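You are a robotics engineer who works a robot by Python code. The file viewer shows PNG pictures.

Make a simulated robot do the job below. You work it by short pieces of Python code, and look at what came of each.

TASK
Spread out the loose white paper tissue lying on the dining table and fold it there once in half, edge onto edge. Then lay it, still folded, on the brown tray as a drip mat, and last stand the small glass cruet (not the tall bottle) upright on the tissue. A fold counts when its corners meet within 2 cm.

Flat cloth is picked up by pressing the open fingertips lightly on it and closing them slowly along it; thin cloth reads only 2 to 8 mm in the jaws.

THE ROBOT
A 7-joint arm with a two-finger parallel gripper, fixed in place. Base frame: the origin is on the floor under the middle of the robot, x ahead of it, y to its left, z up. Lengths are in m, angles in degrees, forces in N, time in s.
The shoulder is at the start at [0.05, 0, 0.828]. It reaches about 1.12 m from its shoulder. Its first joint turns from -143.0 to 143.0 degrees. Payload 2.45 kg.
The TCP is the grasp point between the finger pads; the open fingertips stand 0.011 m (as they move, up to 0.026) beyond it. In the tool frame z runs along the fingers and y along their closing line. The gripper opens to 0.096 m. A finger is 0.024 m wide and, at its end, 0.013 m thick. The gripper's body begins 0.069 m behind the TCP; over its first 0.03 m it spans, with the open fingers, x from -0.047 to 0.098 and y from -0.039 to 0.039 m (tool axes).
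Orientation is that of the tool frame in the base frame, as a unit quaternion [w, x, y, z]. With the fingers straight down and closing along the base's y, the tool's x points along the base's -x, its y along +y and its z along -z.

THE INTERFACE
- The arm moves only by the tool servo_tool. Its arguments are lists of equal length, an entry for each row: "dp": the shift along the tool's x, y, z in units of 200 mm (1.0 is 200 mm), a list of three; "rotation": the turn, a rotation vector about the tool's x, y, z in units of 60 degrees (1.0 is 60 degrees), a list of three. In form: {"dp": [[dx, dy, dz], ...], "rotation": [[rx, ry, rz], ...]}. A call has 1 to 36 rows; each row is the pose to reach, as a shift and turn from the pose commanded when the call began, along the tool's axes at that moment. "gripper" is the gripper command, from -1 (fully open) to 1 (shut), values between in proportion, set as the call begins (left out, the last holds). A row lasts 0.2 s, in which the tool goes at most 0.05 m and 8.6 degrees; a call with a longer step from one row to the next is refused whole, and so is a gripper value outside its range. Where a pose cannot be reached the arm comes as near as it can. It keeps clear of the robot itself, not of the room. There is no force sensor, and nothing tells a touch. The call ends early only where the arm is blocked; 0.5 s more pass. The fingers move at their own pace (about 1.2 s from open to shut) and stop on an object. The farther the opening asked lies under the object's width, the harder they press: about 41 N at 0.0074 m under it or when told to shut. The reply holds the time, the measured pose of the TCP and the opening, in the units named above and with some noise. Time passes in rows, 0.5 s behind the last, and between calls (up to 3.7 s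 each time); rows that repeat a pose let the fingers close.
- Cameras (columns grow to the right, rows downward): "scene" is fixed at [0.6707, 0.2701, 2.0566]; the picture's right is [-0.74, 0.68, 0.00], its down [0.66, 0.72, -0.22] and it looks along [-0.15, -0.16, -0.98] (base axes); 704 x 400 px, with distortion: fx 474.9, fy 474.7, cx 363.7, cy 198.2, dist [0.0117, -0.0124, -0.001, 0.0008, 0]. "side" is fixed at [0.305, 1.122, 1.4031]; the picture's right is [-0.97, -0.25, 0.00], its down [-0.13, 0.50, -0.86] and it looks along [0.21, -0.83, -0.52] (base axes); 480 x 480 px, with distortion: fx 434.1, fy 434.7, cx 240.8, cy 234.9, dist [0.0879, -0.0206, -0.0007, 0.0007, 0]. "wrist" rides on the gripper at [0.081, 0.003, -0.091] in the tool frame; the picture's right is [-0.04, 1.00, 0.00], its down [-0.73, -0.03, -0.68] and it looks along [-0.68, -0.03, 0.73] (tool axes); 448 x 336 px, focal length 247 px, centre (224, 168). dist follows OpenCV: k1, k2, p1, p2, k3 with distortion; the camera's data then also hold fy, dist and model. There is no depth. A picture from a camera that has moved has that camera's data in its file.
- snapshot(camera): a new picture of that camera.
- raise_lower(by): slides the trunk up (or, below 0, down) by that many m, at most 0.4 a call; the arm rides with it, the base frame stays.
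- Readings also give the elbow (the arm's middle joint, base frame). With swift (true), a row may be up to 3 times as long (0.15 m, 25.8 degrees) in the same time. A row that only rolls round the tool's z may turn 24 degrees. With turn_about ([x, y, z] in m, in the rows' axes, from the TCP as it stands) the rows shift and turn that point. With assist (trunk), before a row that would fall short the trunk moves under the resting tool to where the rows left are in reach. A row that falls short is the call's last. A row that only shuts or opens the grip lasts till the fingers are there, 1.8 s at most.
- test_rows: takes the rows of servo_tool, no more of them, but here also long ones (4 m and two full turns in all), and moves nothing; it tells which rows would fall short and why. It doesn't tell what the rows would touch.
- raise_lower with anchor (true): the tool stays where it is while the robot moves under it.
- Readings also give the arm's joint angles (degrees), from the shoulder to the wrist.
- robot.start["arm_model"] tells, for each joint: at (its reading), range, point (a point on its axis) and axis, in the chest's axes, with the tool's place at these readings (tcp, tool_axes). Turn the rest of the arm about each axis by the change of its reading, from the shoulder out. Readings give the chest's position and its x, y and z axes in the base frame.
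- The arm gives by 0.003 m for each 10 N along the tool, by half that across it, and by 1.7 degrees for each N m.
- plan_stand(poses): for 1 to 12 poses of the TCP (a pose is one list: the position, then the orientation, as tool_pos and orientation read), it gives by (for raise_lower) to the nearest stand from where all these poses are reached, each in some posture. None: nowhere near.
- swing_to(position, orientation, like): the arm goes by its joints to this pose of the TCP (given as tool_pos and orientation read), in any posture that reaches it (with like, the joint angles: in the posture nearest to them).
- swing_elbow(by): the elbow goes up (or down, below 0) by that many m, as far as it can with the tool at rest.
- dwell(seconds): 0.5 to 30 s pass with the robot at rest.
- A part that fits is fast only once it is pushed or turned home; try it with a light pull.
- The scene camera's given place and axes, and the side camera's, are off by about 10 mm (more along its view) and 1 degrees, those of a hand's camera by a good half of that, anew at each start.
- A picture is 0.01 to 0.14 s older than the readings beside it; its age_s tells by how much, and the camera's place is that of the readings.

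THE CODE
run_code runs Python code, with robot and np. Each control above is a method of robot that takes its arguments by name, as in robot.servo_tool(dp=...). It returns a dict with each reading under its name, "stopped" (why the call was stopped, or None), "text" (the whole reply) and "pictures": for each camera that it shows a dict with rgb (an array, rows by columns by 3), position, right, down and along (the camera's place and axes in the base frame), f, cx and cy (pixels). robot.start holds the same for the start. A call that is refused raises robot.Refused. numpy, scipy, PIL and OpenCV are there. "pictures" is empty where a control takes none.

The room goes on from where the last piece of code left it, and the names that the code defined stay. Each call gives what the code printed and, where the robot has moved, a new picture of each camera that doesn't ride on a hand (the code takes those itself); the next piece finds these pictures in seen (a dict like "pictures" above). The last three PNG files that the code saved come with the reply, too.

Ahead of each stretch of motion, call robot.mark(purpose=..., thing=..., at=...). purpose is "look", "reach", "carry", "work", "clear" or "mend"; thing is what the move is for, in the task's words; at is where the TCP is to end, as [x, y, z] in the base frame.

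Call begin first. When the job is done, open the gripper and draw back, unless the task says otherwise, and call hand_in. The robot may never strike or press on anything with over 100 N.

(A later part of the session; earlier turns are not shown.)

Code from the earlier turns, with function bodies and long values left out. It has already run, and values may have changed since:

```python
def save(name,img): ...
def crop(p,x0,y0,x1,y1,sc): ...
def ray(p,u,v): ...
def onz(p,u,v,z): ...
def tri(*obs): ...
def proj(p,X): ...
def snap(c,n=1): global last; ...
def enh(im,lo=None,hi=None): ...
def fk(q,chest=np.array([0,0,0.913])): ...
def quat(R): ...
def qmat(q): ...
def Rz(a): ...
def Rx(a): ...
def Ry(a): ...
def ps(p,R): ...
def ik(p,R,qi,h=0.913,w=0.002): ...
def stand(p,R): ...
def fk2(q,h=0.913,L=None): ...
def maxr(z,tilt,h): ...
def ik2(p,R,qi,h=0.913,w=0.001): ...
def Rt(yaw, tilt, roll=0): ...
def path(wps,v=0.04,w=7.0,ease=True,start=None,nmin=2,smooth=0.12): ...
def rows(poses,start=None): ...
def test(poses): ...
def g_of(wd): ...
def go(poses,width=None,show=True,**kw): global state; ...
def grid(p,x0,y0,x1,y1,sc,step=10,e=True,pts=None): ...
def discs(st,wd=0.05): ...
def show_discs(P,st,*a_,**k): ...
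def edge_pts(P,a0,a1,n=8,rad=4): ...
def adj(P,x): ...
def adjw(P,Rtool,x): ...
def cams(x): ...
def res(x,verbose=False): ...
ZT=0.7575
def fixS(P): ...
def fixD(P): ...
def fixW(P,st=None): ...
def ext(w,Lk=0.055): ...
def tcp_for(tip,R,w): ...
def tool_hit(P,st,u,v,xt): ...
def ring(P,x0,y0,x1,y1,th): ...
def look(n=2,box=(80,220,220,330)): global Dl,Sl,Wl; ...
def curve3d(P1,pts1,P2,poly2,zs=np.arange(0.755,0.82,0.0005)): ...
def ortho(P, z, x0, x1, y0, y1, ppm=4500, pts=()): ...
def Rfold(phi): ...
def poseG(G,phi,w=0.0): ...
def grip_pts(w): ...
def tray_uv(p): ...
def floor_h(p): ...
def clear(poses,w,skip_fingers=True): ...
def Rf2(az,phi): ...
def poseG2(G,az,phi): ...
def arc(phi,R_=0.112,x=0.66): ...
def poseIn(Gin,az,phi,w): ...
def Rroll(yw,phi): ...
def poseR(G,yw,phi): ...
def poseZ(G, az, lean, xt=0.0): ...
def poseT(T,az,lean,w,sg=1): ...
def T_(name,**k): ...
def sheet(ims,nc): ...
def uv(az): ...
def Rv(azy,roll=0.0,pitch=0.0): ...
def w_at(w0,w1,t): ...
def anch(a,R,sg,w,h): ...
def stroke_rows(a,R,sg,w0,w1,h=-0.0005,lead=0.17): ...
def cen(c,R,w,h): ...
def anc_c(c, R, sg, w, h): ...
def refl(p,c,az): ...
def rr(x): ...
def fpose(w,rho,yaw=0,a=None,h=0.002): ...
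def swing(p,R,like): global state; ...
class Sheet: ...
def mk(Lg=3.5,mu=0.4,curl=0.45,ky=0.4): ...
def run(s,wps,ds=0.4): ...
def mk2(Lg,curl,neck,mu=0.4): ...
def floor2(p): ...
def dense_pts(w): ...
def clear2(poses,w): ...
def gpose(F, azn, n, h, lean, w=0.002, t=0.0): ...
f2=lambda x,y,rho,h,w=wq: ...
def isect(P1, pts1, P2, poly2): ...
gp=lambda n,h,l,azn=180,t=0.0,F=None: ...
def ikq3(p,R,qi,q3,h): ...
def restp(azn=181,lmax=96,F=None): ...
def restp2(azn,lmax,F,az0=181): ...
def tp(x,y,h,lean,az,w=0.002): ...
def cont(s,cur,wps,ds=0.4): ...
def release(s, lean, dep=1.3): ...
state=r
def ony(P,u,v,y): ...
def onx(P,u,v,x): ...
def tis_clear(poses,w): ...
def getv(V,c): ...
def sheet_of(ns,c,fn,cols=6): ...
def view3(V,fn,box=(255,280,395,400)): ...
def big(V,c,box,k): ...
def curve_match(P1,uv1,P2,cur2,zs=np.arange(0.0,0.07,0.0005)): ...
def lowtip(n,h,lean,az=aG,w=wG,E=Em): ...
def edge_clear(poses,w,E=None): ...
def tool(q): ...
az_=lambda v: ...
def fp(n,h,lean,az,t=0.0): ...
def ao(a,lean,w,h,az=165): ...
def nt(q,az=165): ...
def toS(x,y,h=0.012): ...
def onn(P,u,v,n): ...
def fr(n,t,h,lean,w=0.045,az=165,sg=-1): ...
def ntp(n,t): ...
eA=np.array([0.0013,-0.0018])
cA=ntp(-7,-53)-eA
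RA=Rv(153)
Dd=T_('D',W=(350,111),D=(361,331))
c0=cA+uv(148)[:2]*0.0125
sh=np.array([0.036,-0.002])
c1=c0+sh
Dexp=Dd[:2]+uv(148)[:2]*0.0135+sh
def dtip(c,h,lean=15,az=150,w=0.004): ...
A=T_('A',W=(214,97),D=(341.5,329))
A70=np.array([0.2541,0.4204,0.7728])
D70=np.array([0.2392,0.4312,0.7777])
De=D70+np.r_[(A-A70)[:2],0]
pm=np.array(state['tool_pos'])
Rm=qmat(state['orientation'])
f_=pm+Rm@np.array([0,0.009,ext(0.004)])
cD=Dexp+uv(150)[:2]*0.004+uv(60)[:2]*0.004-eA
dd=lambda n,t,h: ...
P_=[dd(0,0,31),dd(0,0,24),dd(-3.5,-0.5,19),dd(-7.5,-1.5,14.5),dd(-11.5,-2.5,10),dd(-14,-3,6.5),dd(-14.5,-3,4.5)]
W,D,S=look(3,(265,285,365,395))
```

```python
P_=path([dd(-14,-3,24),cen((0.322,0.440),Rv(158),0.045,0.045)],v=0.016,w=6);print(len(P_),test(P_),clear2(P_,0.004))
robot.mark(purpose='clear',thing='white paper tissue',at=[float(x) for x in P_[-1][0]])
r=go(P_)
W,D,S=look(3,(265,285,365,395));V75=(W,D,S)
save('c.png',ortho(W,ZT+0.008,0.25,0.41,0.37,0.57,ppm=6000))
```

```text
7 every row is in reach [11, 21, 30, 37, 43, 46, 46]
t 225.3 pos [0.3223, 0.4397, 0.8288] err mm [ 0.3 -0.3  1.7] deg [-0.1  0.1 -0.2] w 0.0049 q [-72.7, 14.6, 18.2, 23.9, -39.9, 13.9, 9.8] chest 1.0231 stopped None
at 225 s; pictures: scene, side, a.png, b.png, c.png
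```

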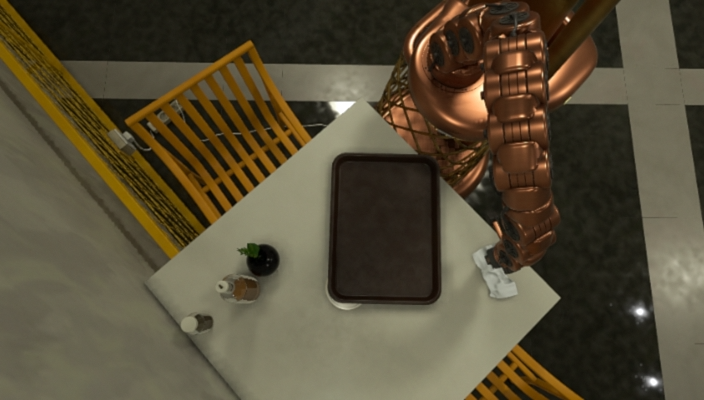

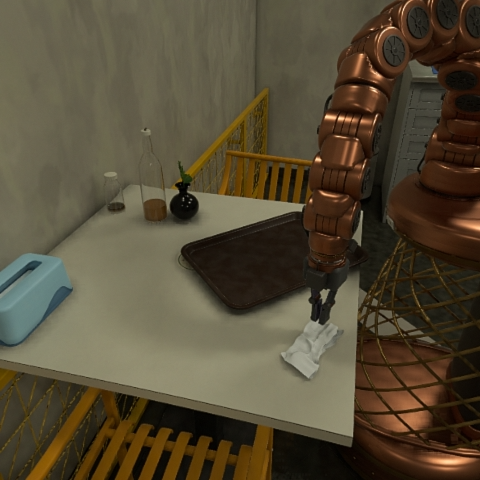

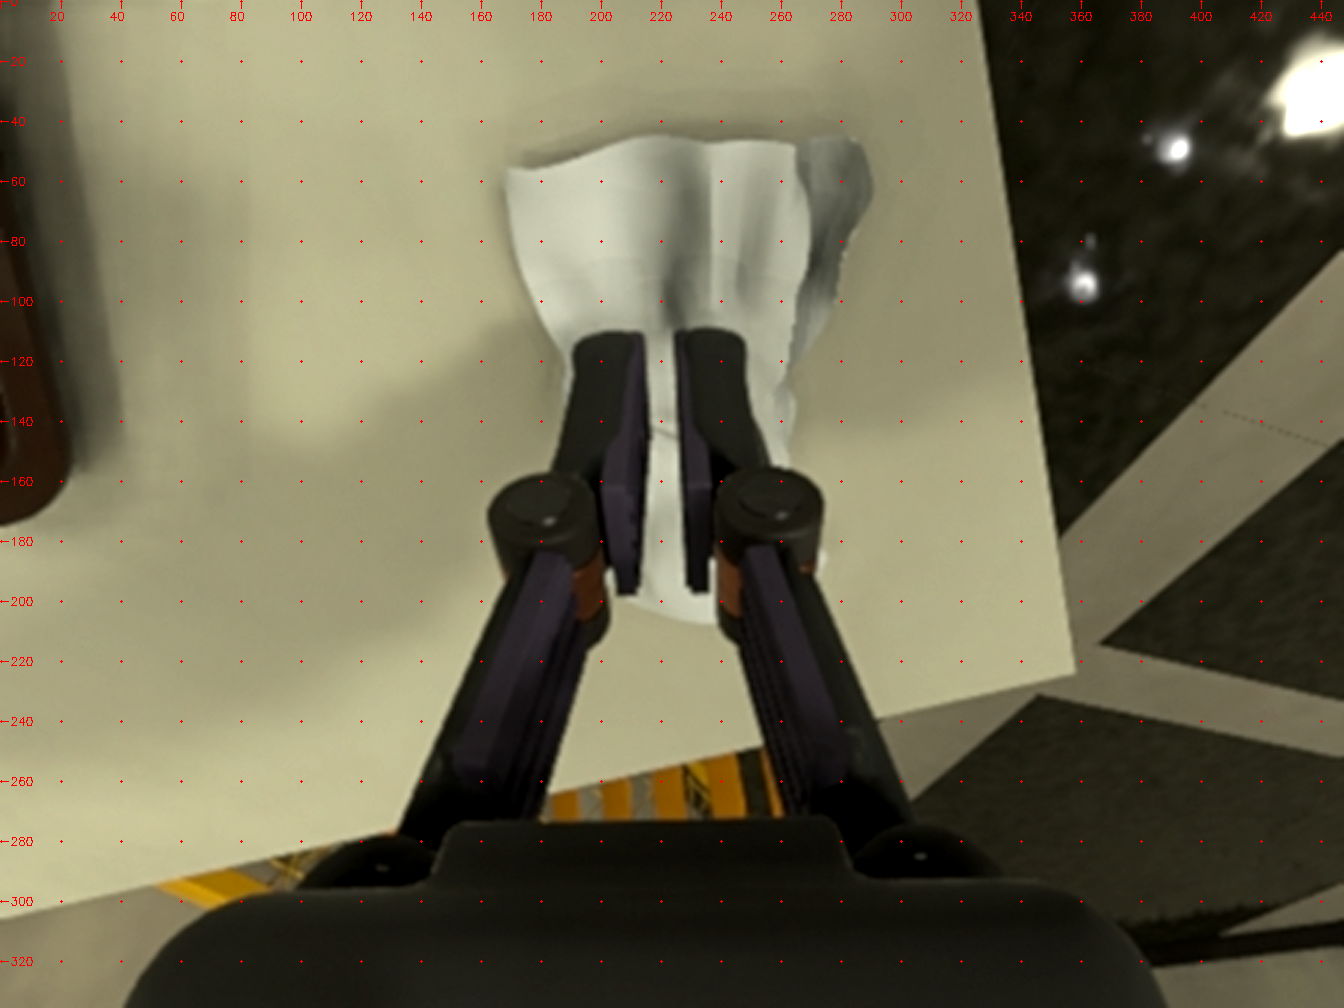

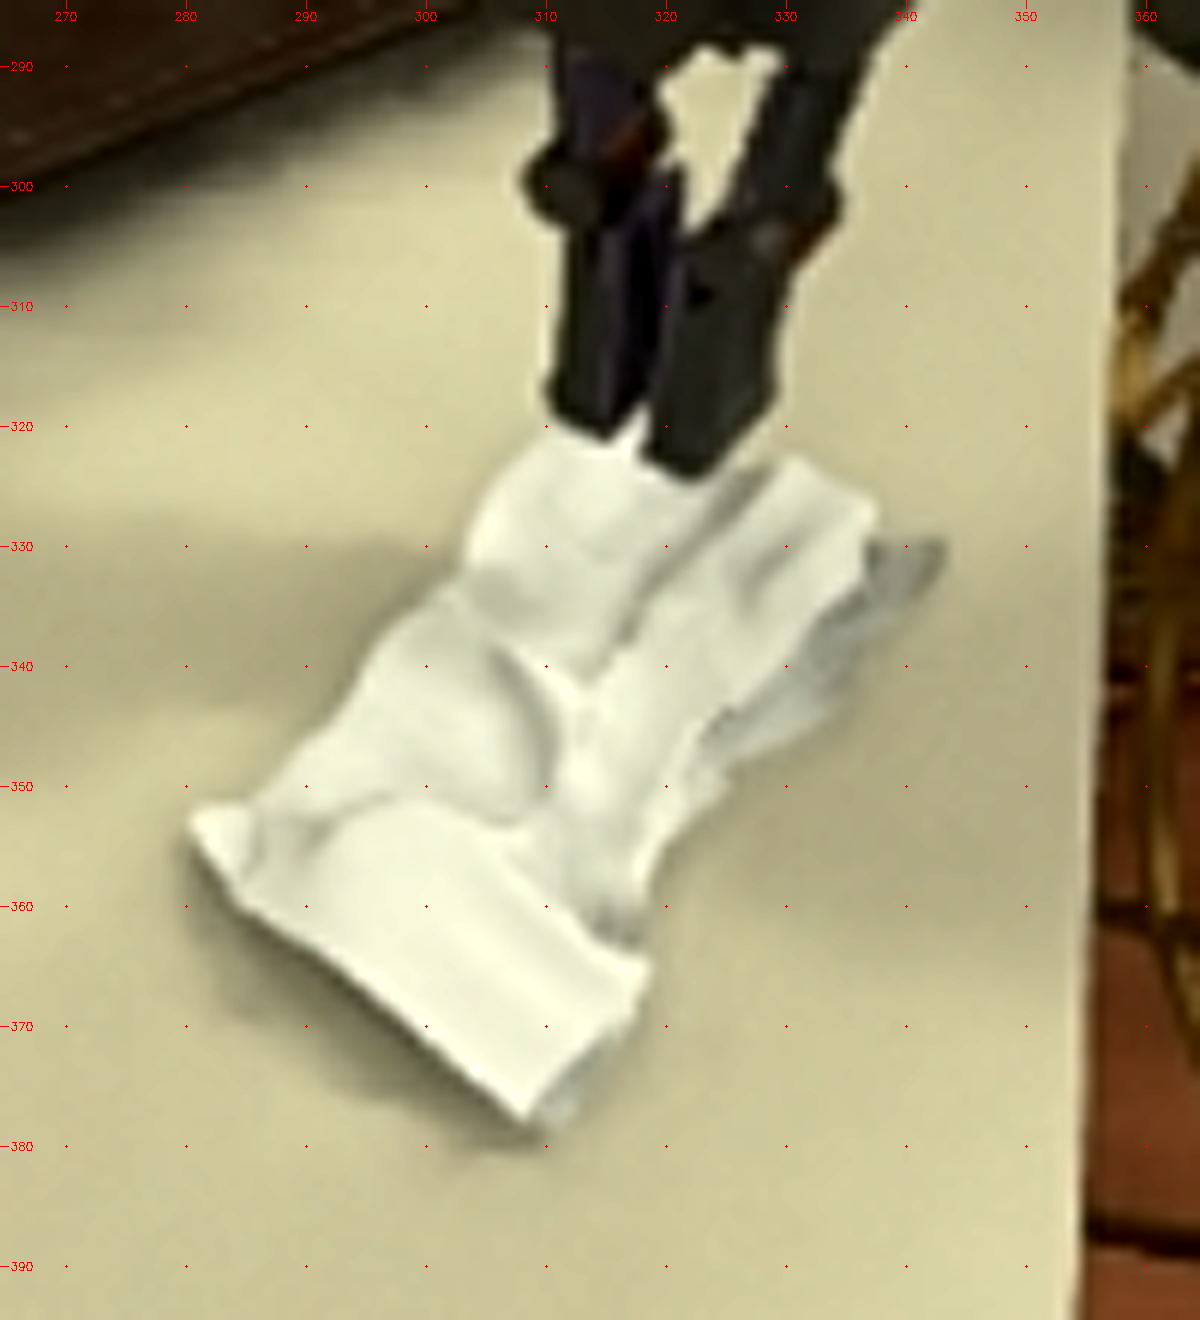

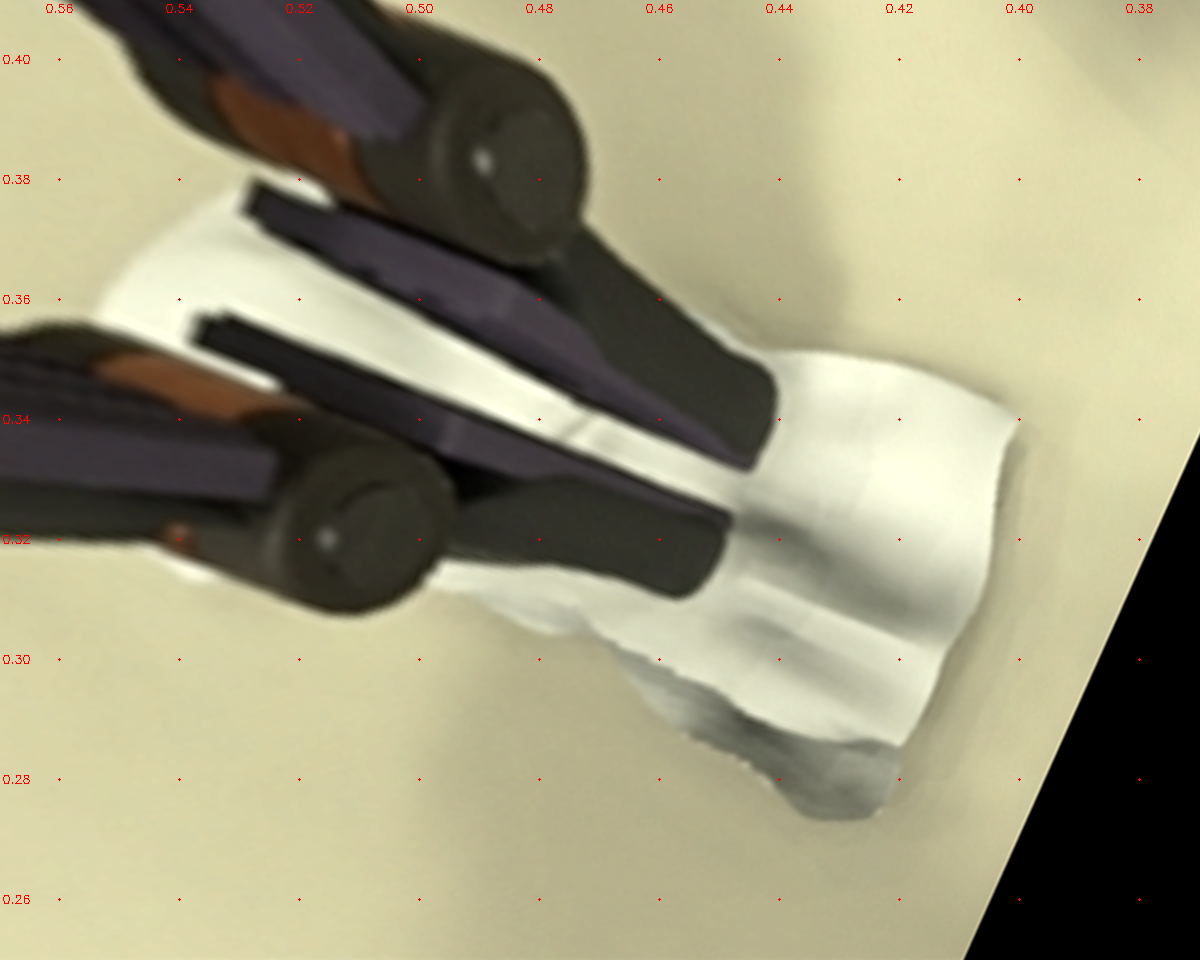

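```python
W=fixW(snap('wrist',6));D=fixD(snap('side',6));V75=(W,D,S)
save('a.png',grid(W,245,30,305,110,15,step=5));save('b.png',grid(D,325,318,355,348,36,step=5))
A=T_('A',W=(264.5,48),D=(337.5,326.7))
for w_ in [(290.5,63),(290,58),(286,47)]:
    q=T_('D?',W=w_,D=(343.3,329.7));print(np.linalg.norm(q-A))
```

```text
A [0.2852 0.4181 0.7707] h 13 [0.5 0.5]
D? [0.2738 0.4301 0.7763] h 19 [0.8 0.8]
0.017465896831650226
D? [0.2735 0.4281 0.7744] h 17 [0.6 0.6]
0.01581052256374121
D? [0.2735 0.423  0.7698] h 12 [0.8 0.8]
0.012755059373923032
at 225 s; pictures: a.png, b.png
```

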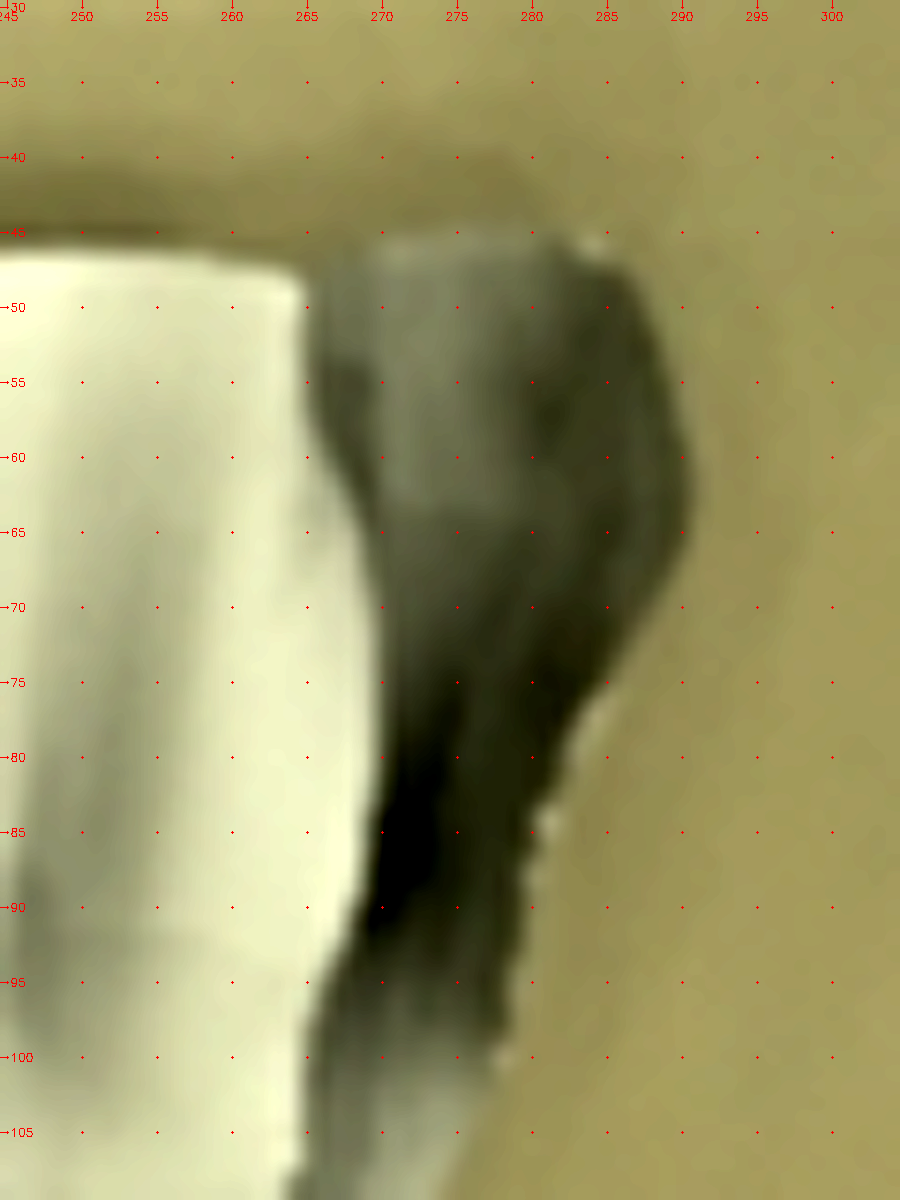

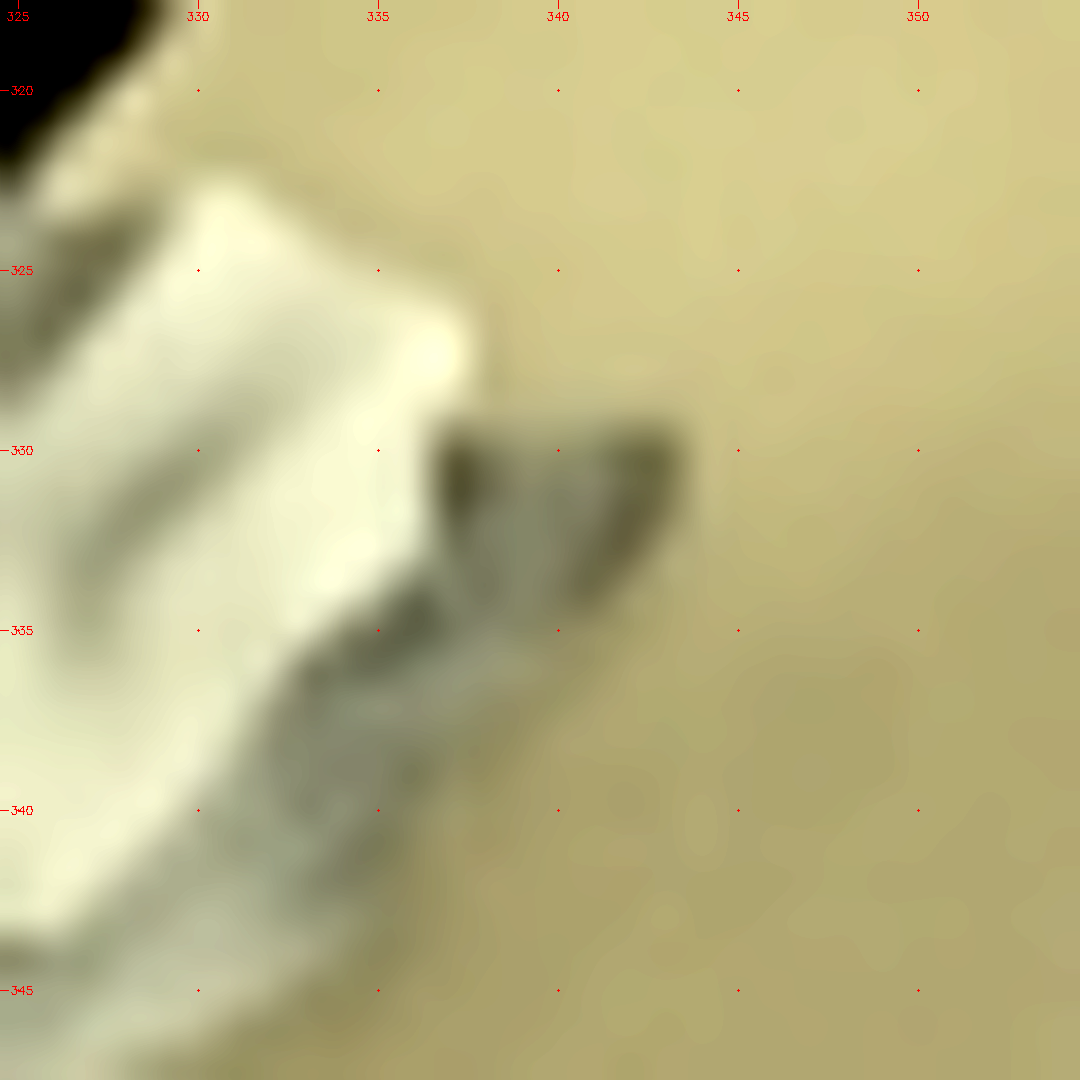

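```python
n_,t_v=uv(158)[:2],uv(68)[:2]
aD=A[:2]+n_*(-0.038)+t_v*0.010-np.array([0.001,-0.0015])
w0,w1=0.063,0.036;RD=Rv(158,5)
P_=path([anch(aD,RD,-1,w0,0.030),anch(aD,RD,-1,w0,0.0025)],v=0.014,w=6);print(len(P_),test(P_),clear2(P_,w0))
robot.mark(purpose='mend',thing='white paper tissue',at=[float(x) for x in P_[-1][0]])
r=go(P_,width=w0)
W,D,S=look(2,(265,285,365,395));V76=(W,D,S)
```

```text
7 every row is in reach [49, 45, 37, 29, 18, 8, 3]
t 227.0 pos [0.2967, 0.4229, 0.7867] err mm [ 0.8 -2.8  2.3] deg [-0.4 -0.3 -0.3] w 0.0633 q [-70.7, 15.6, 19.0, 25.4, -39.8, 11.2, 9.0] chest 1.0232 stopped None
at 227 s; pictures: scene, side, a.png, b.png
```

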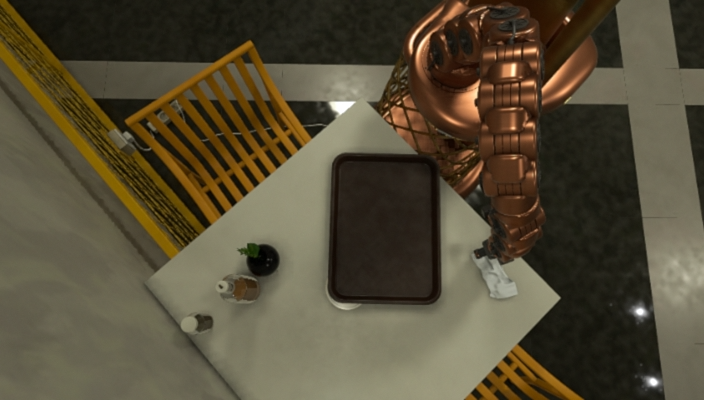

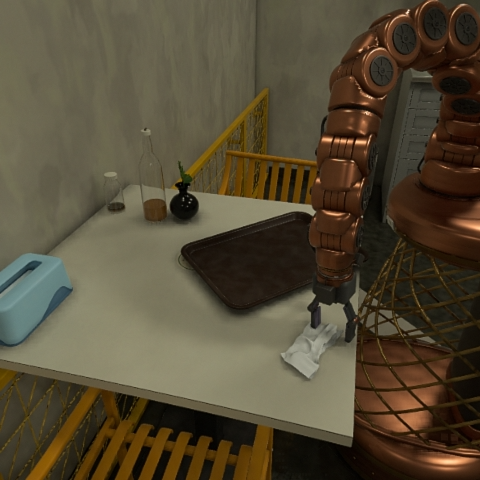

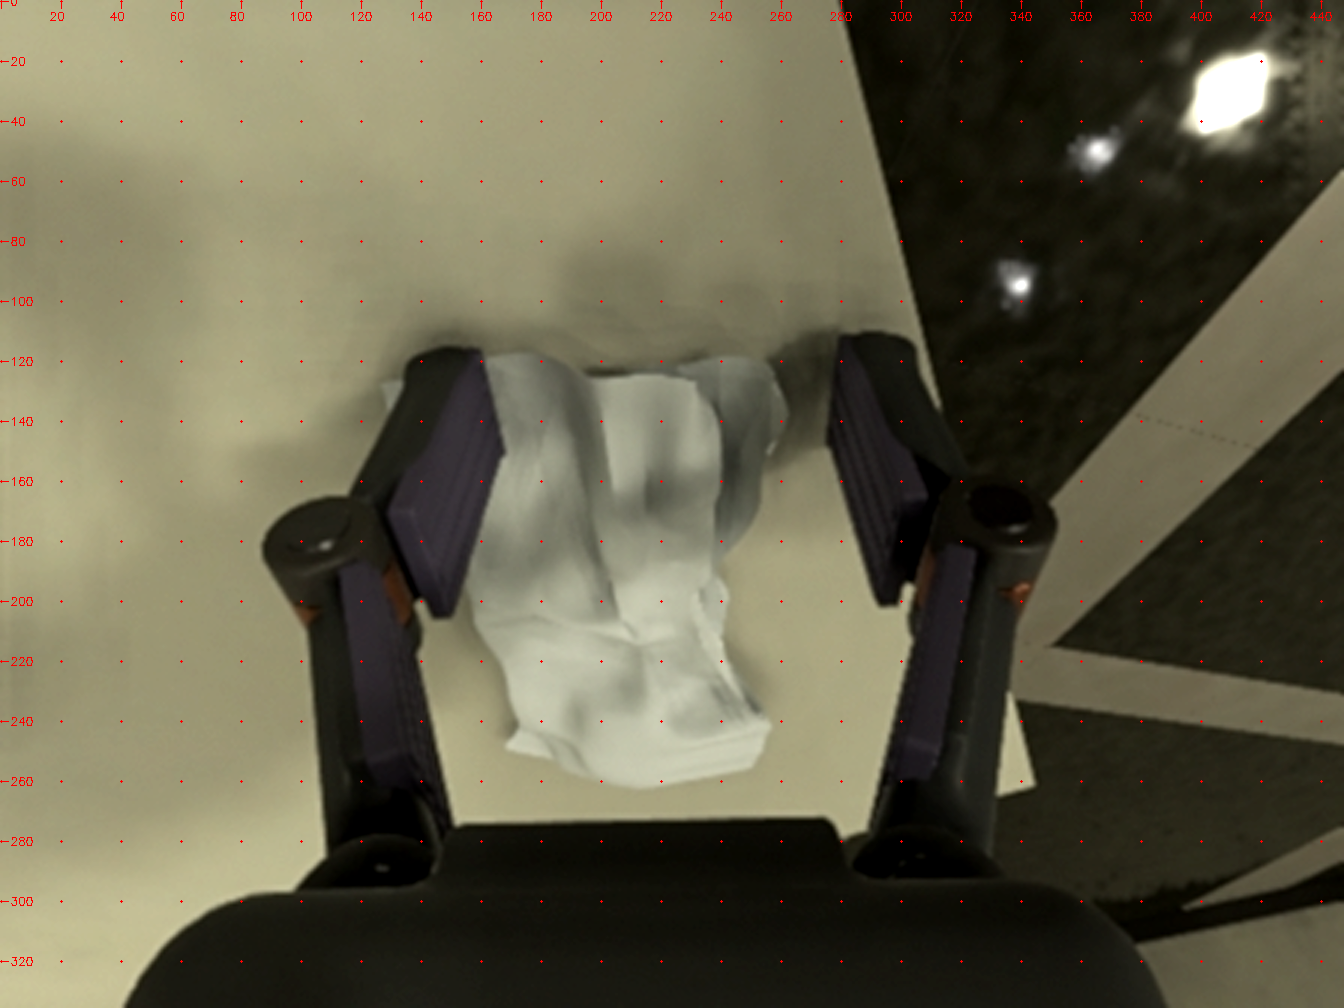

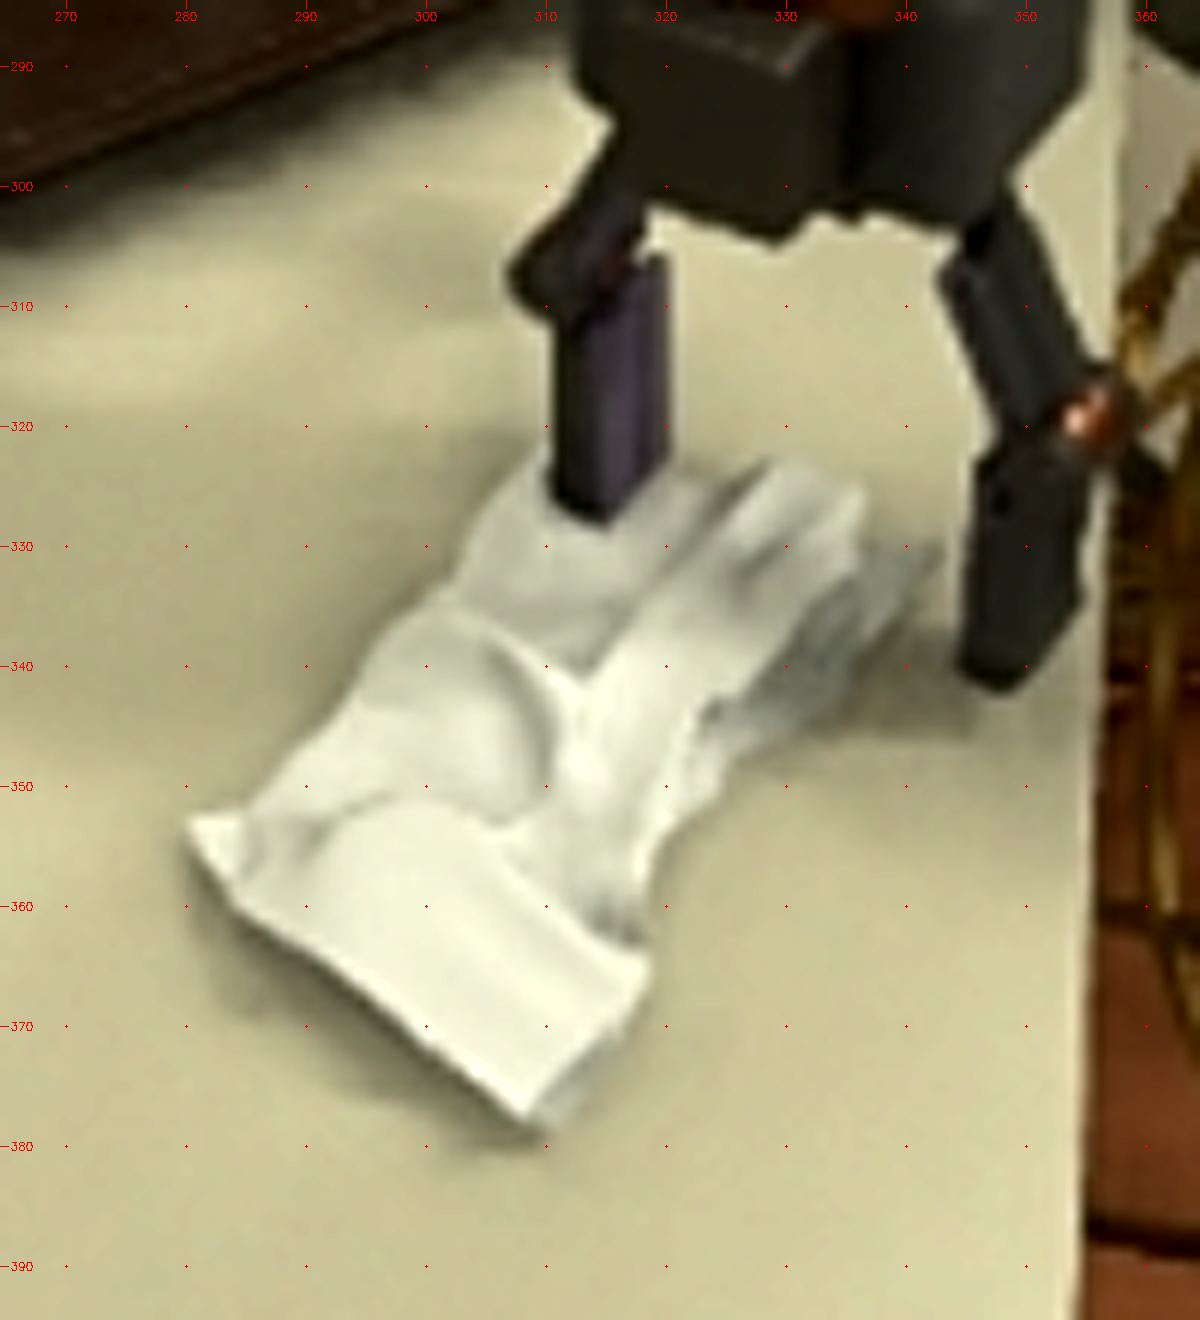

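```python
P_=stroke_rows(aD,RD,-1,0.063,0.044,h=0.002,lead=0.2);print(len(P_))
robot.mark(purpose='mend',thing='white paper tissue',at=[float(x) for x in P_[-1][0]])
r=go(P_,width=0.044)
W,D,S=look(3,(295,305,365,365));V77=(W,D,S)
save('a.png',grid(W,140,80,300,240,8,step=10))
```

```text
1
t 228.4 pos [0.3057, 0.4192, 0.7881] err mm [ 0.8 -2.8  2.1] deg [ 0.1 -0.2 -0.2] w 0.0443 q [-69.7, 15.5, 19.3, 25.4, -40.3, 11.3, 7.8] chest 1.0232 stopped None
at 229 s; pictures: scene, side, b.png, a.png
```

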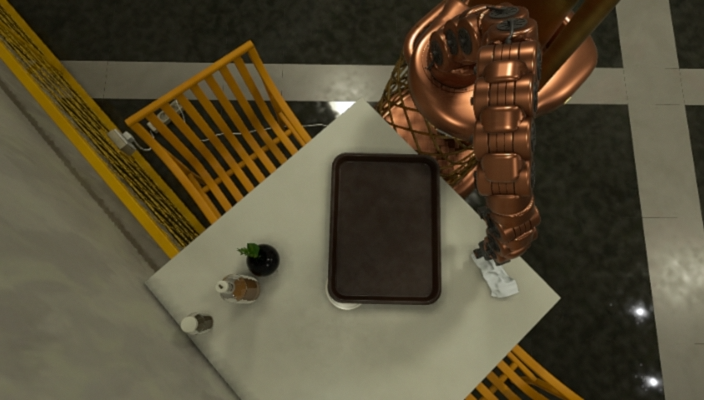

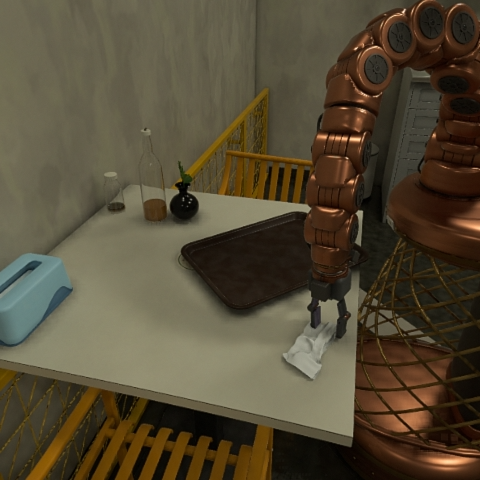

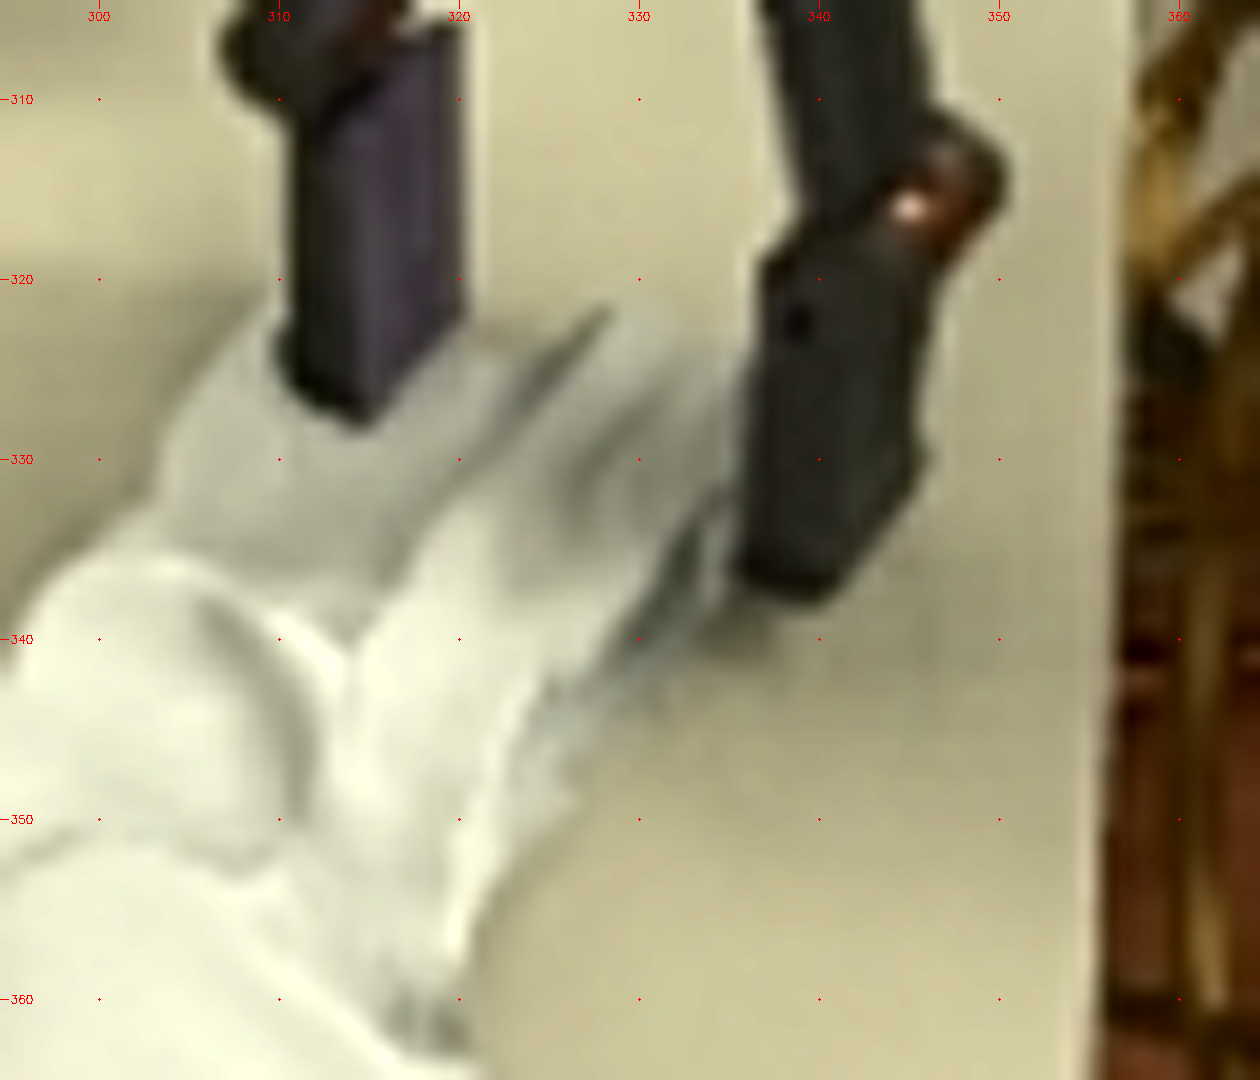

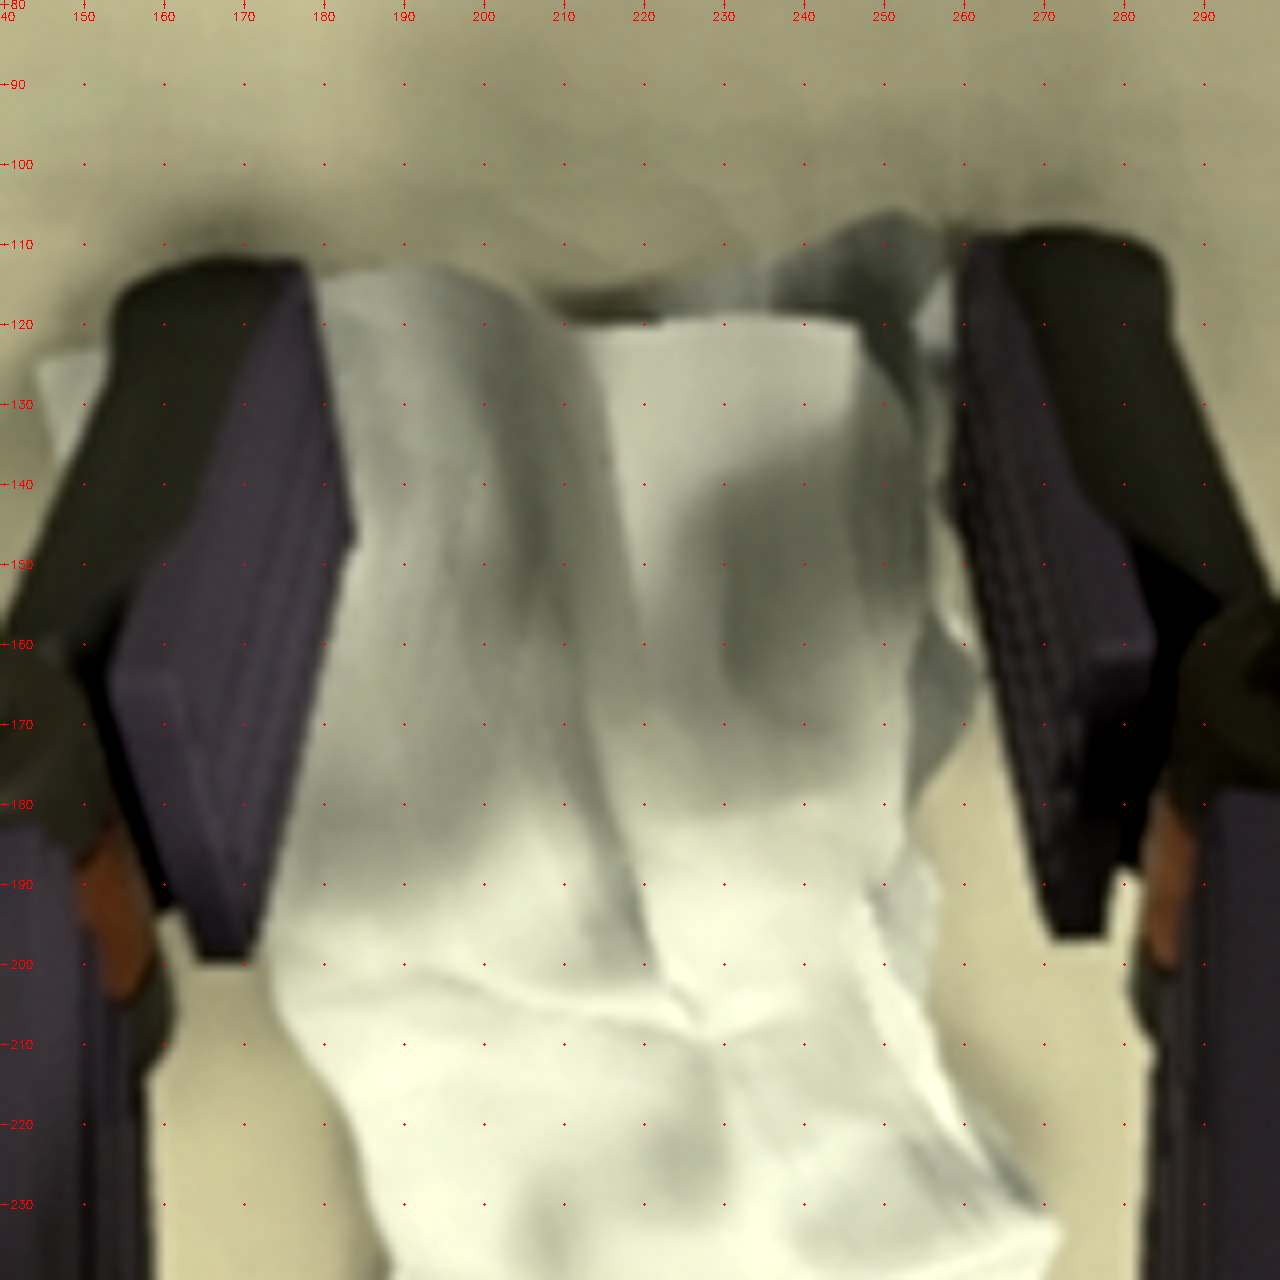

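```python
P_=[anch(aD,Rv(158,6),-1,0.060,0.002),anch(aD,Rv(158,10),-1,0.060,0.003)]
robot.mark(purpose='mend',thing='white paper tissue',at=[float(x) for x in P_[-1][0]])
r=go(P_,width=0.060)
W,D,S=look(3,(295,305,365,365));V78=(W,D,S)
save('a.png',grid(W,140,80,300,240,8,step=10))
pm=np.array(state['tool_pos']);Rm=qmat(state['orientation'])
print('near inner tip',(pm+Rm@np.array([0,0.03,ext(0.06)]))-np.r_[A[:2],ZT])
```

```text
t 229.5 pos [0.3002, 0.4221, 0.7891] err mm [ 0.8 -2.2  1.4] deg [ 0.4 -0.4 -0.2] w 0.06 q [-71.7, 15.3, 23.9, 24.6, -39.5, 12.4, 1.2] chest 1.0231 stopped None
near inner tip [-0.0159  0.0167  0.0147]
at 230 s; pictures: scene, side, b.png, a.png
```

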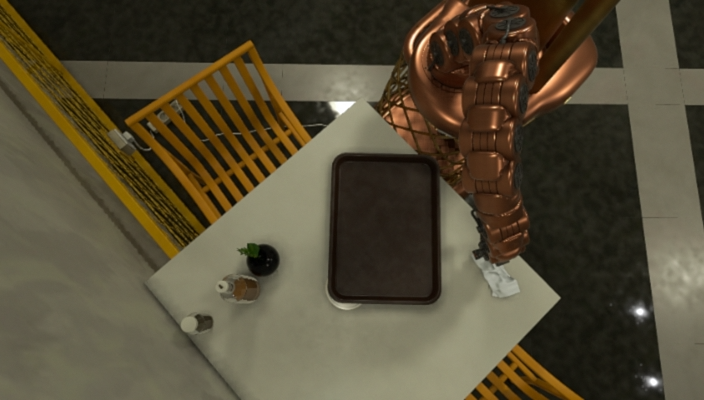

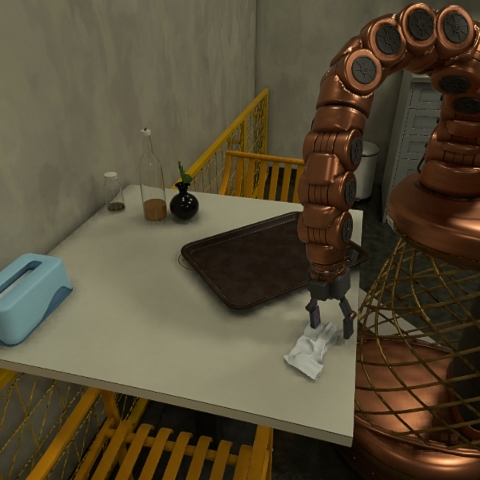

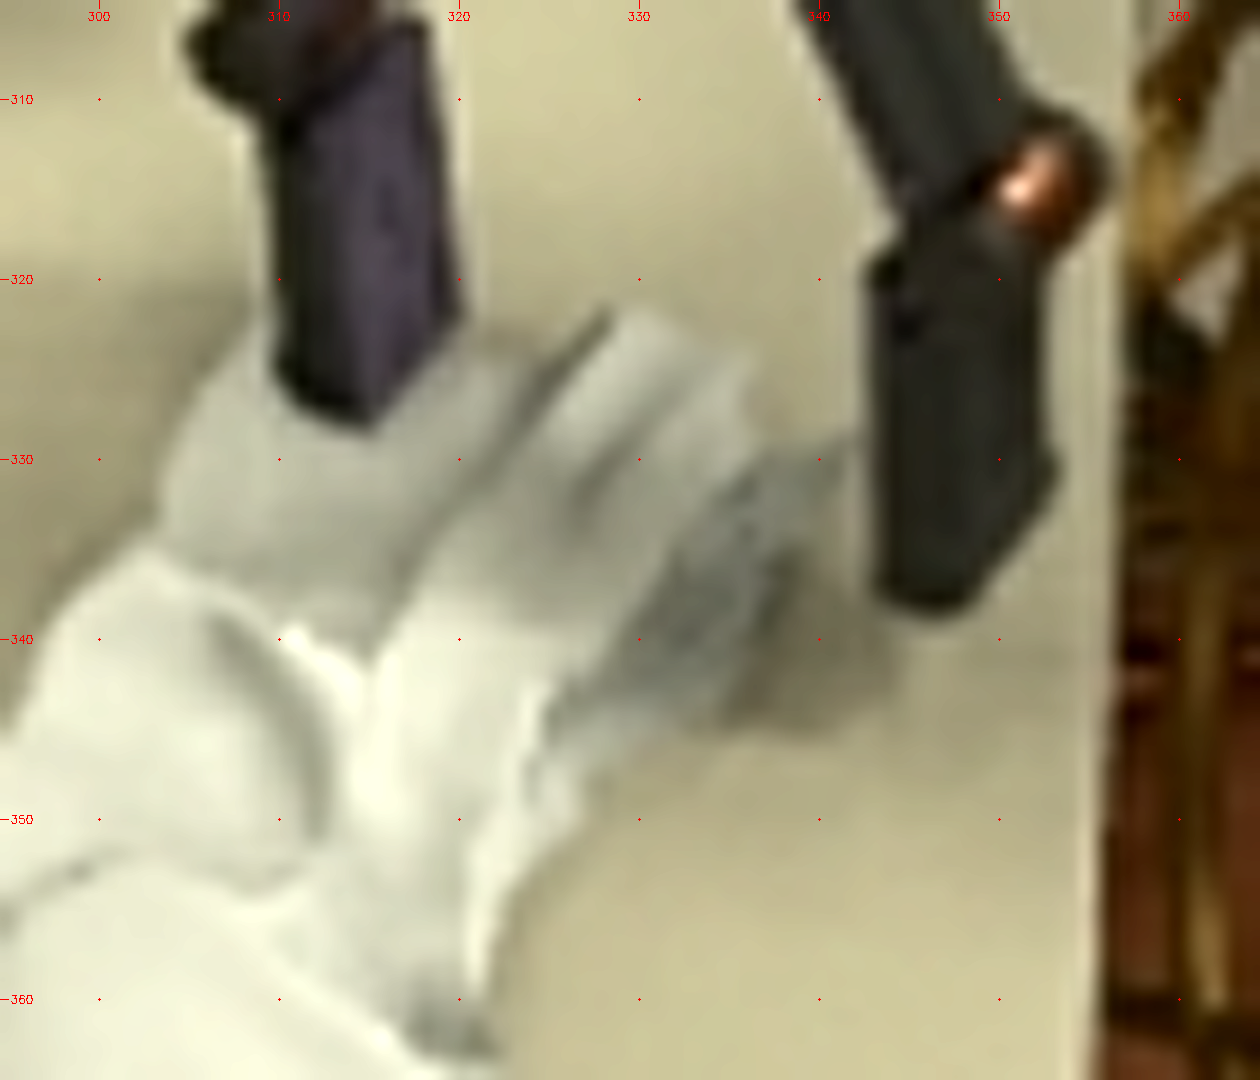

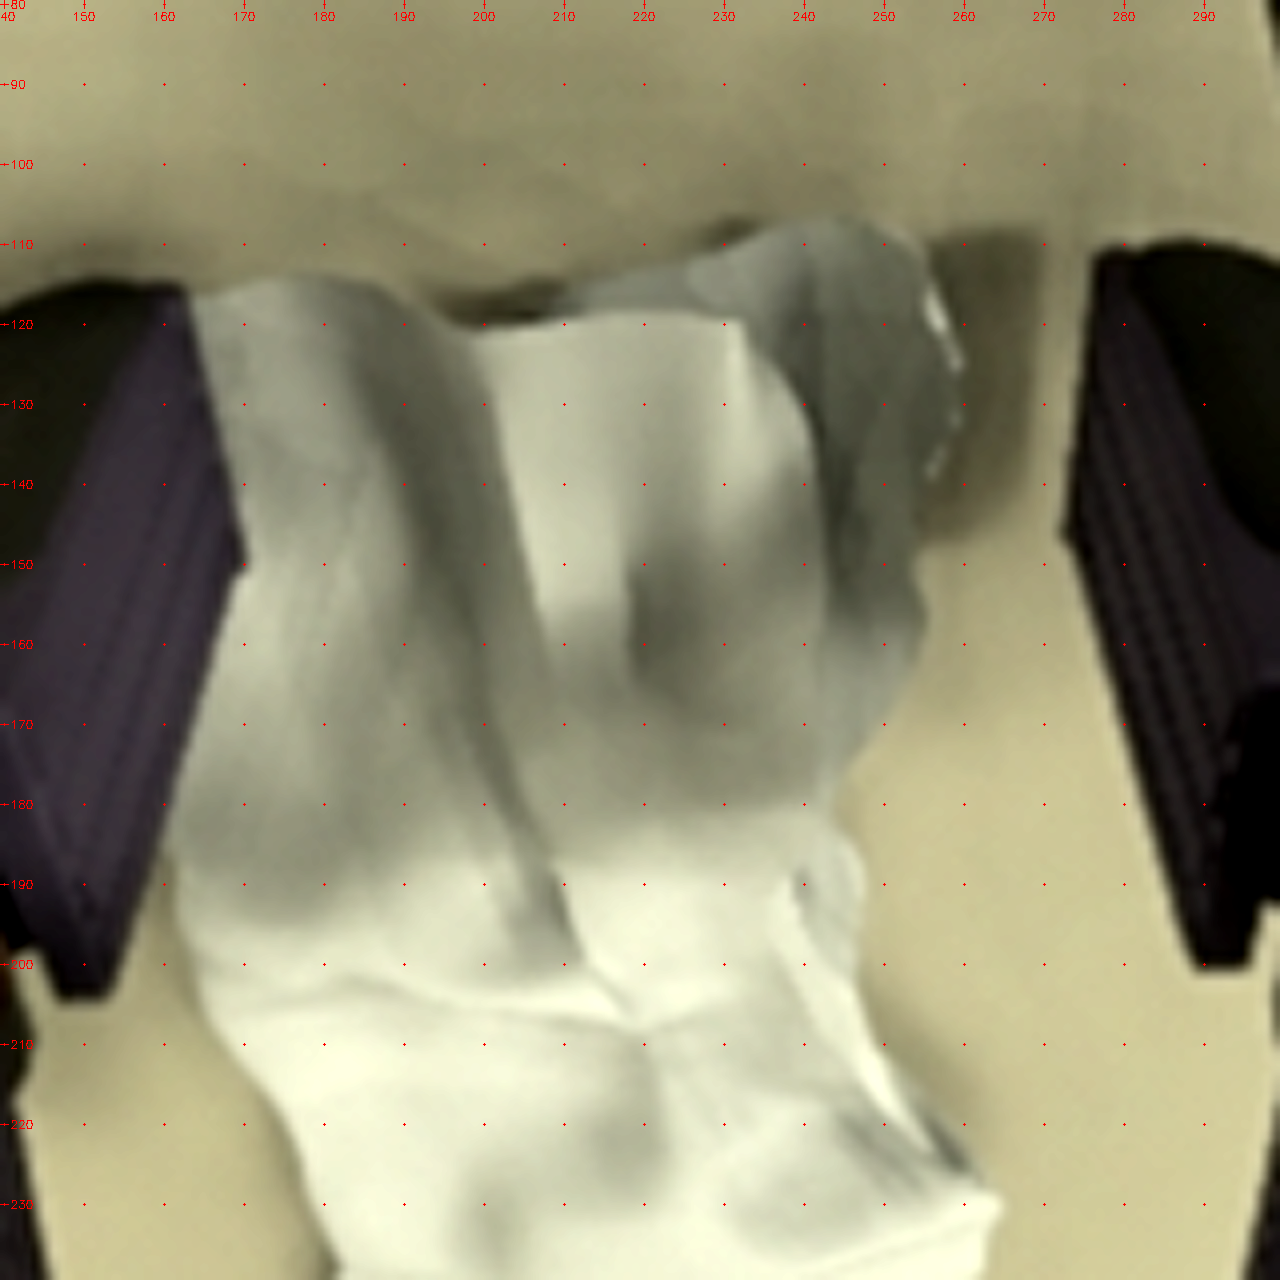

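```python
A2=T_('A',W=(232,119.5),D=(336.3,324.3));D2=T_('D',W=(259.7,127),D=(341.7,328.5));print(np.linalg.norm(A2-D2),[(round((q-A)[:2]@n_*1000),round((q-A)[:2]@t_v*1000)) for q in (A2,D2)])
P_=[anch(aD,Rv(158,12),-1,0.045,0.0035)]
robot.mark(purpose='mend',thing='white paper tissue',at=[float(x) for x in P_[-1][0]])
r=go(P_,width=0.045)
W,D,S=look(3,(295,305,365,365));V79=(W,D,S)
save('a.png',grid(W,140,80,300,240,8,step=10))
pm=np.array(state['tool_pos']);Rm=qmat(state['orientation']);q=pm+Rm@np.array([0,0.0225,ext(0.045)])
print('near inner tip n',(q-A)[:2]@n_,'h',q[2]-ZT)
```

```text
A [0.2882 0.4166 0.7753] h 18 [0.5 0.5]
D [0.2769 0.4276 0.7765] h 19 [0.5 0.5]
0.015883081729416045 [(-3, 0), (11, 6)]
t 230.8 pos [0.3081, 0.4199, 0.7914] err mm [ 0.6 -1.1  1.7] deg [ 0.1 -0.1 -0.2] w 0.0452 q [-72.2, 15.3, 26.3, 23.8, -39.1, 13.4, -3.2] chest 1.0231 stopped None
near inner tip n 0.006568314848022509 h 0.014481611488360913
at 231 s; pictures: scene, side, b.png, a.png
```

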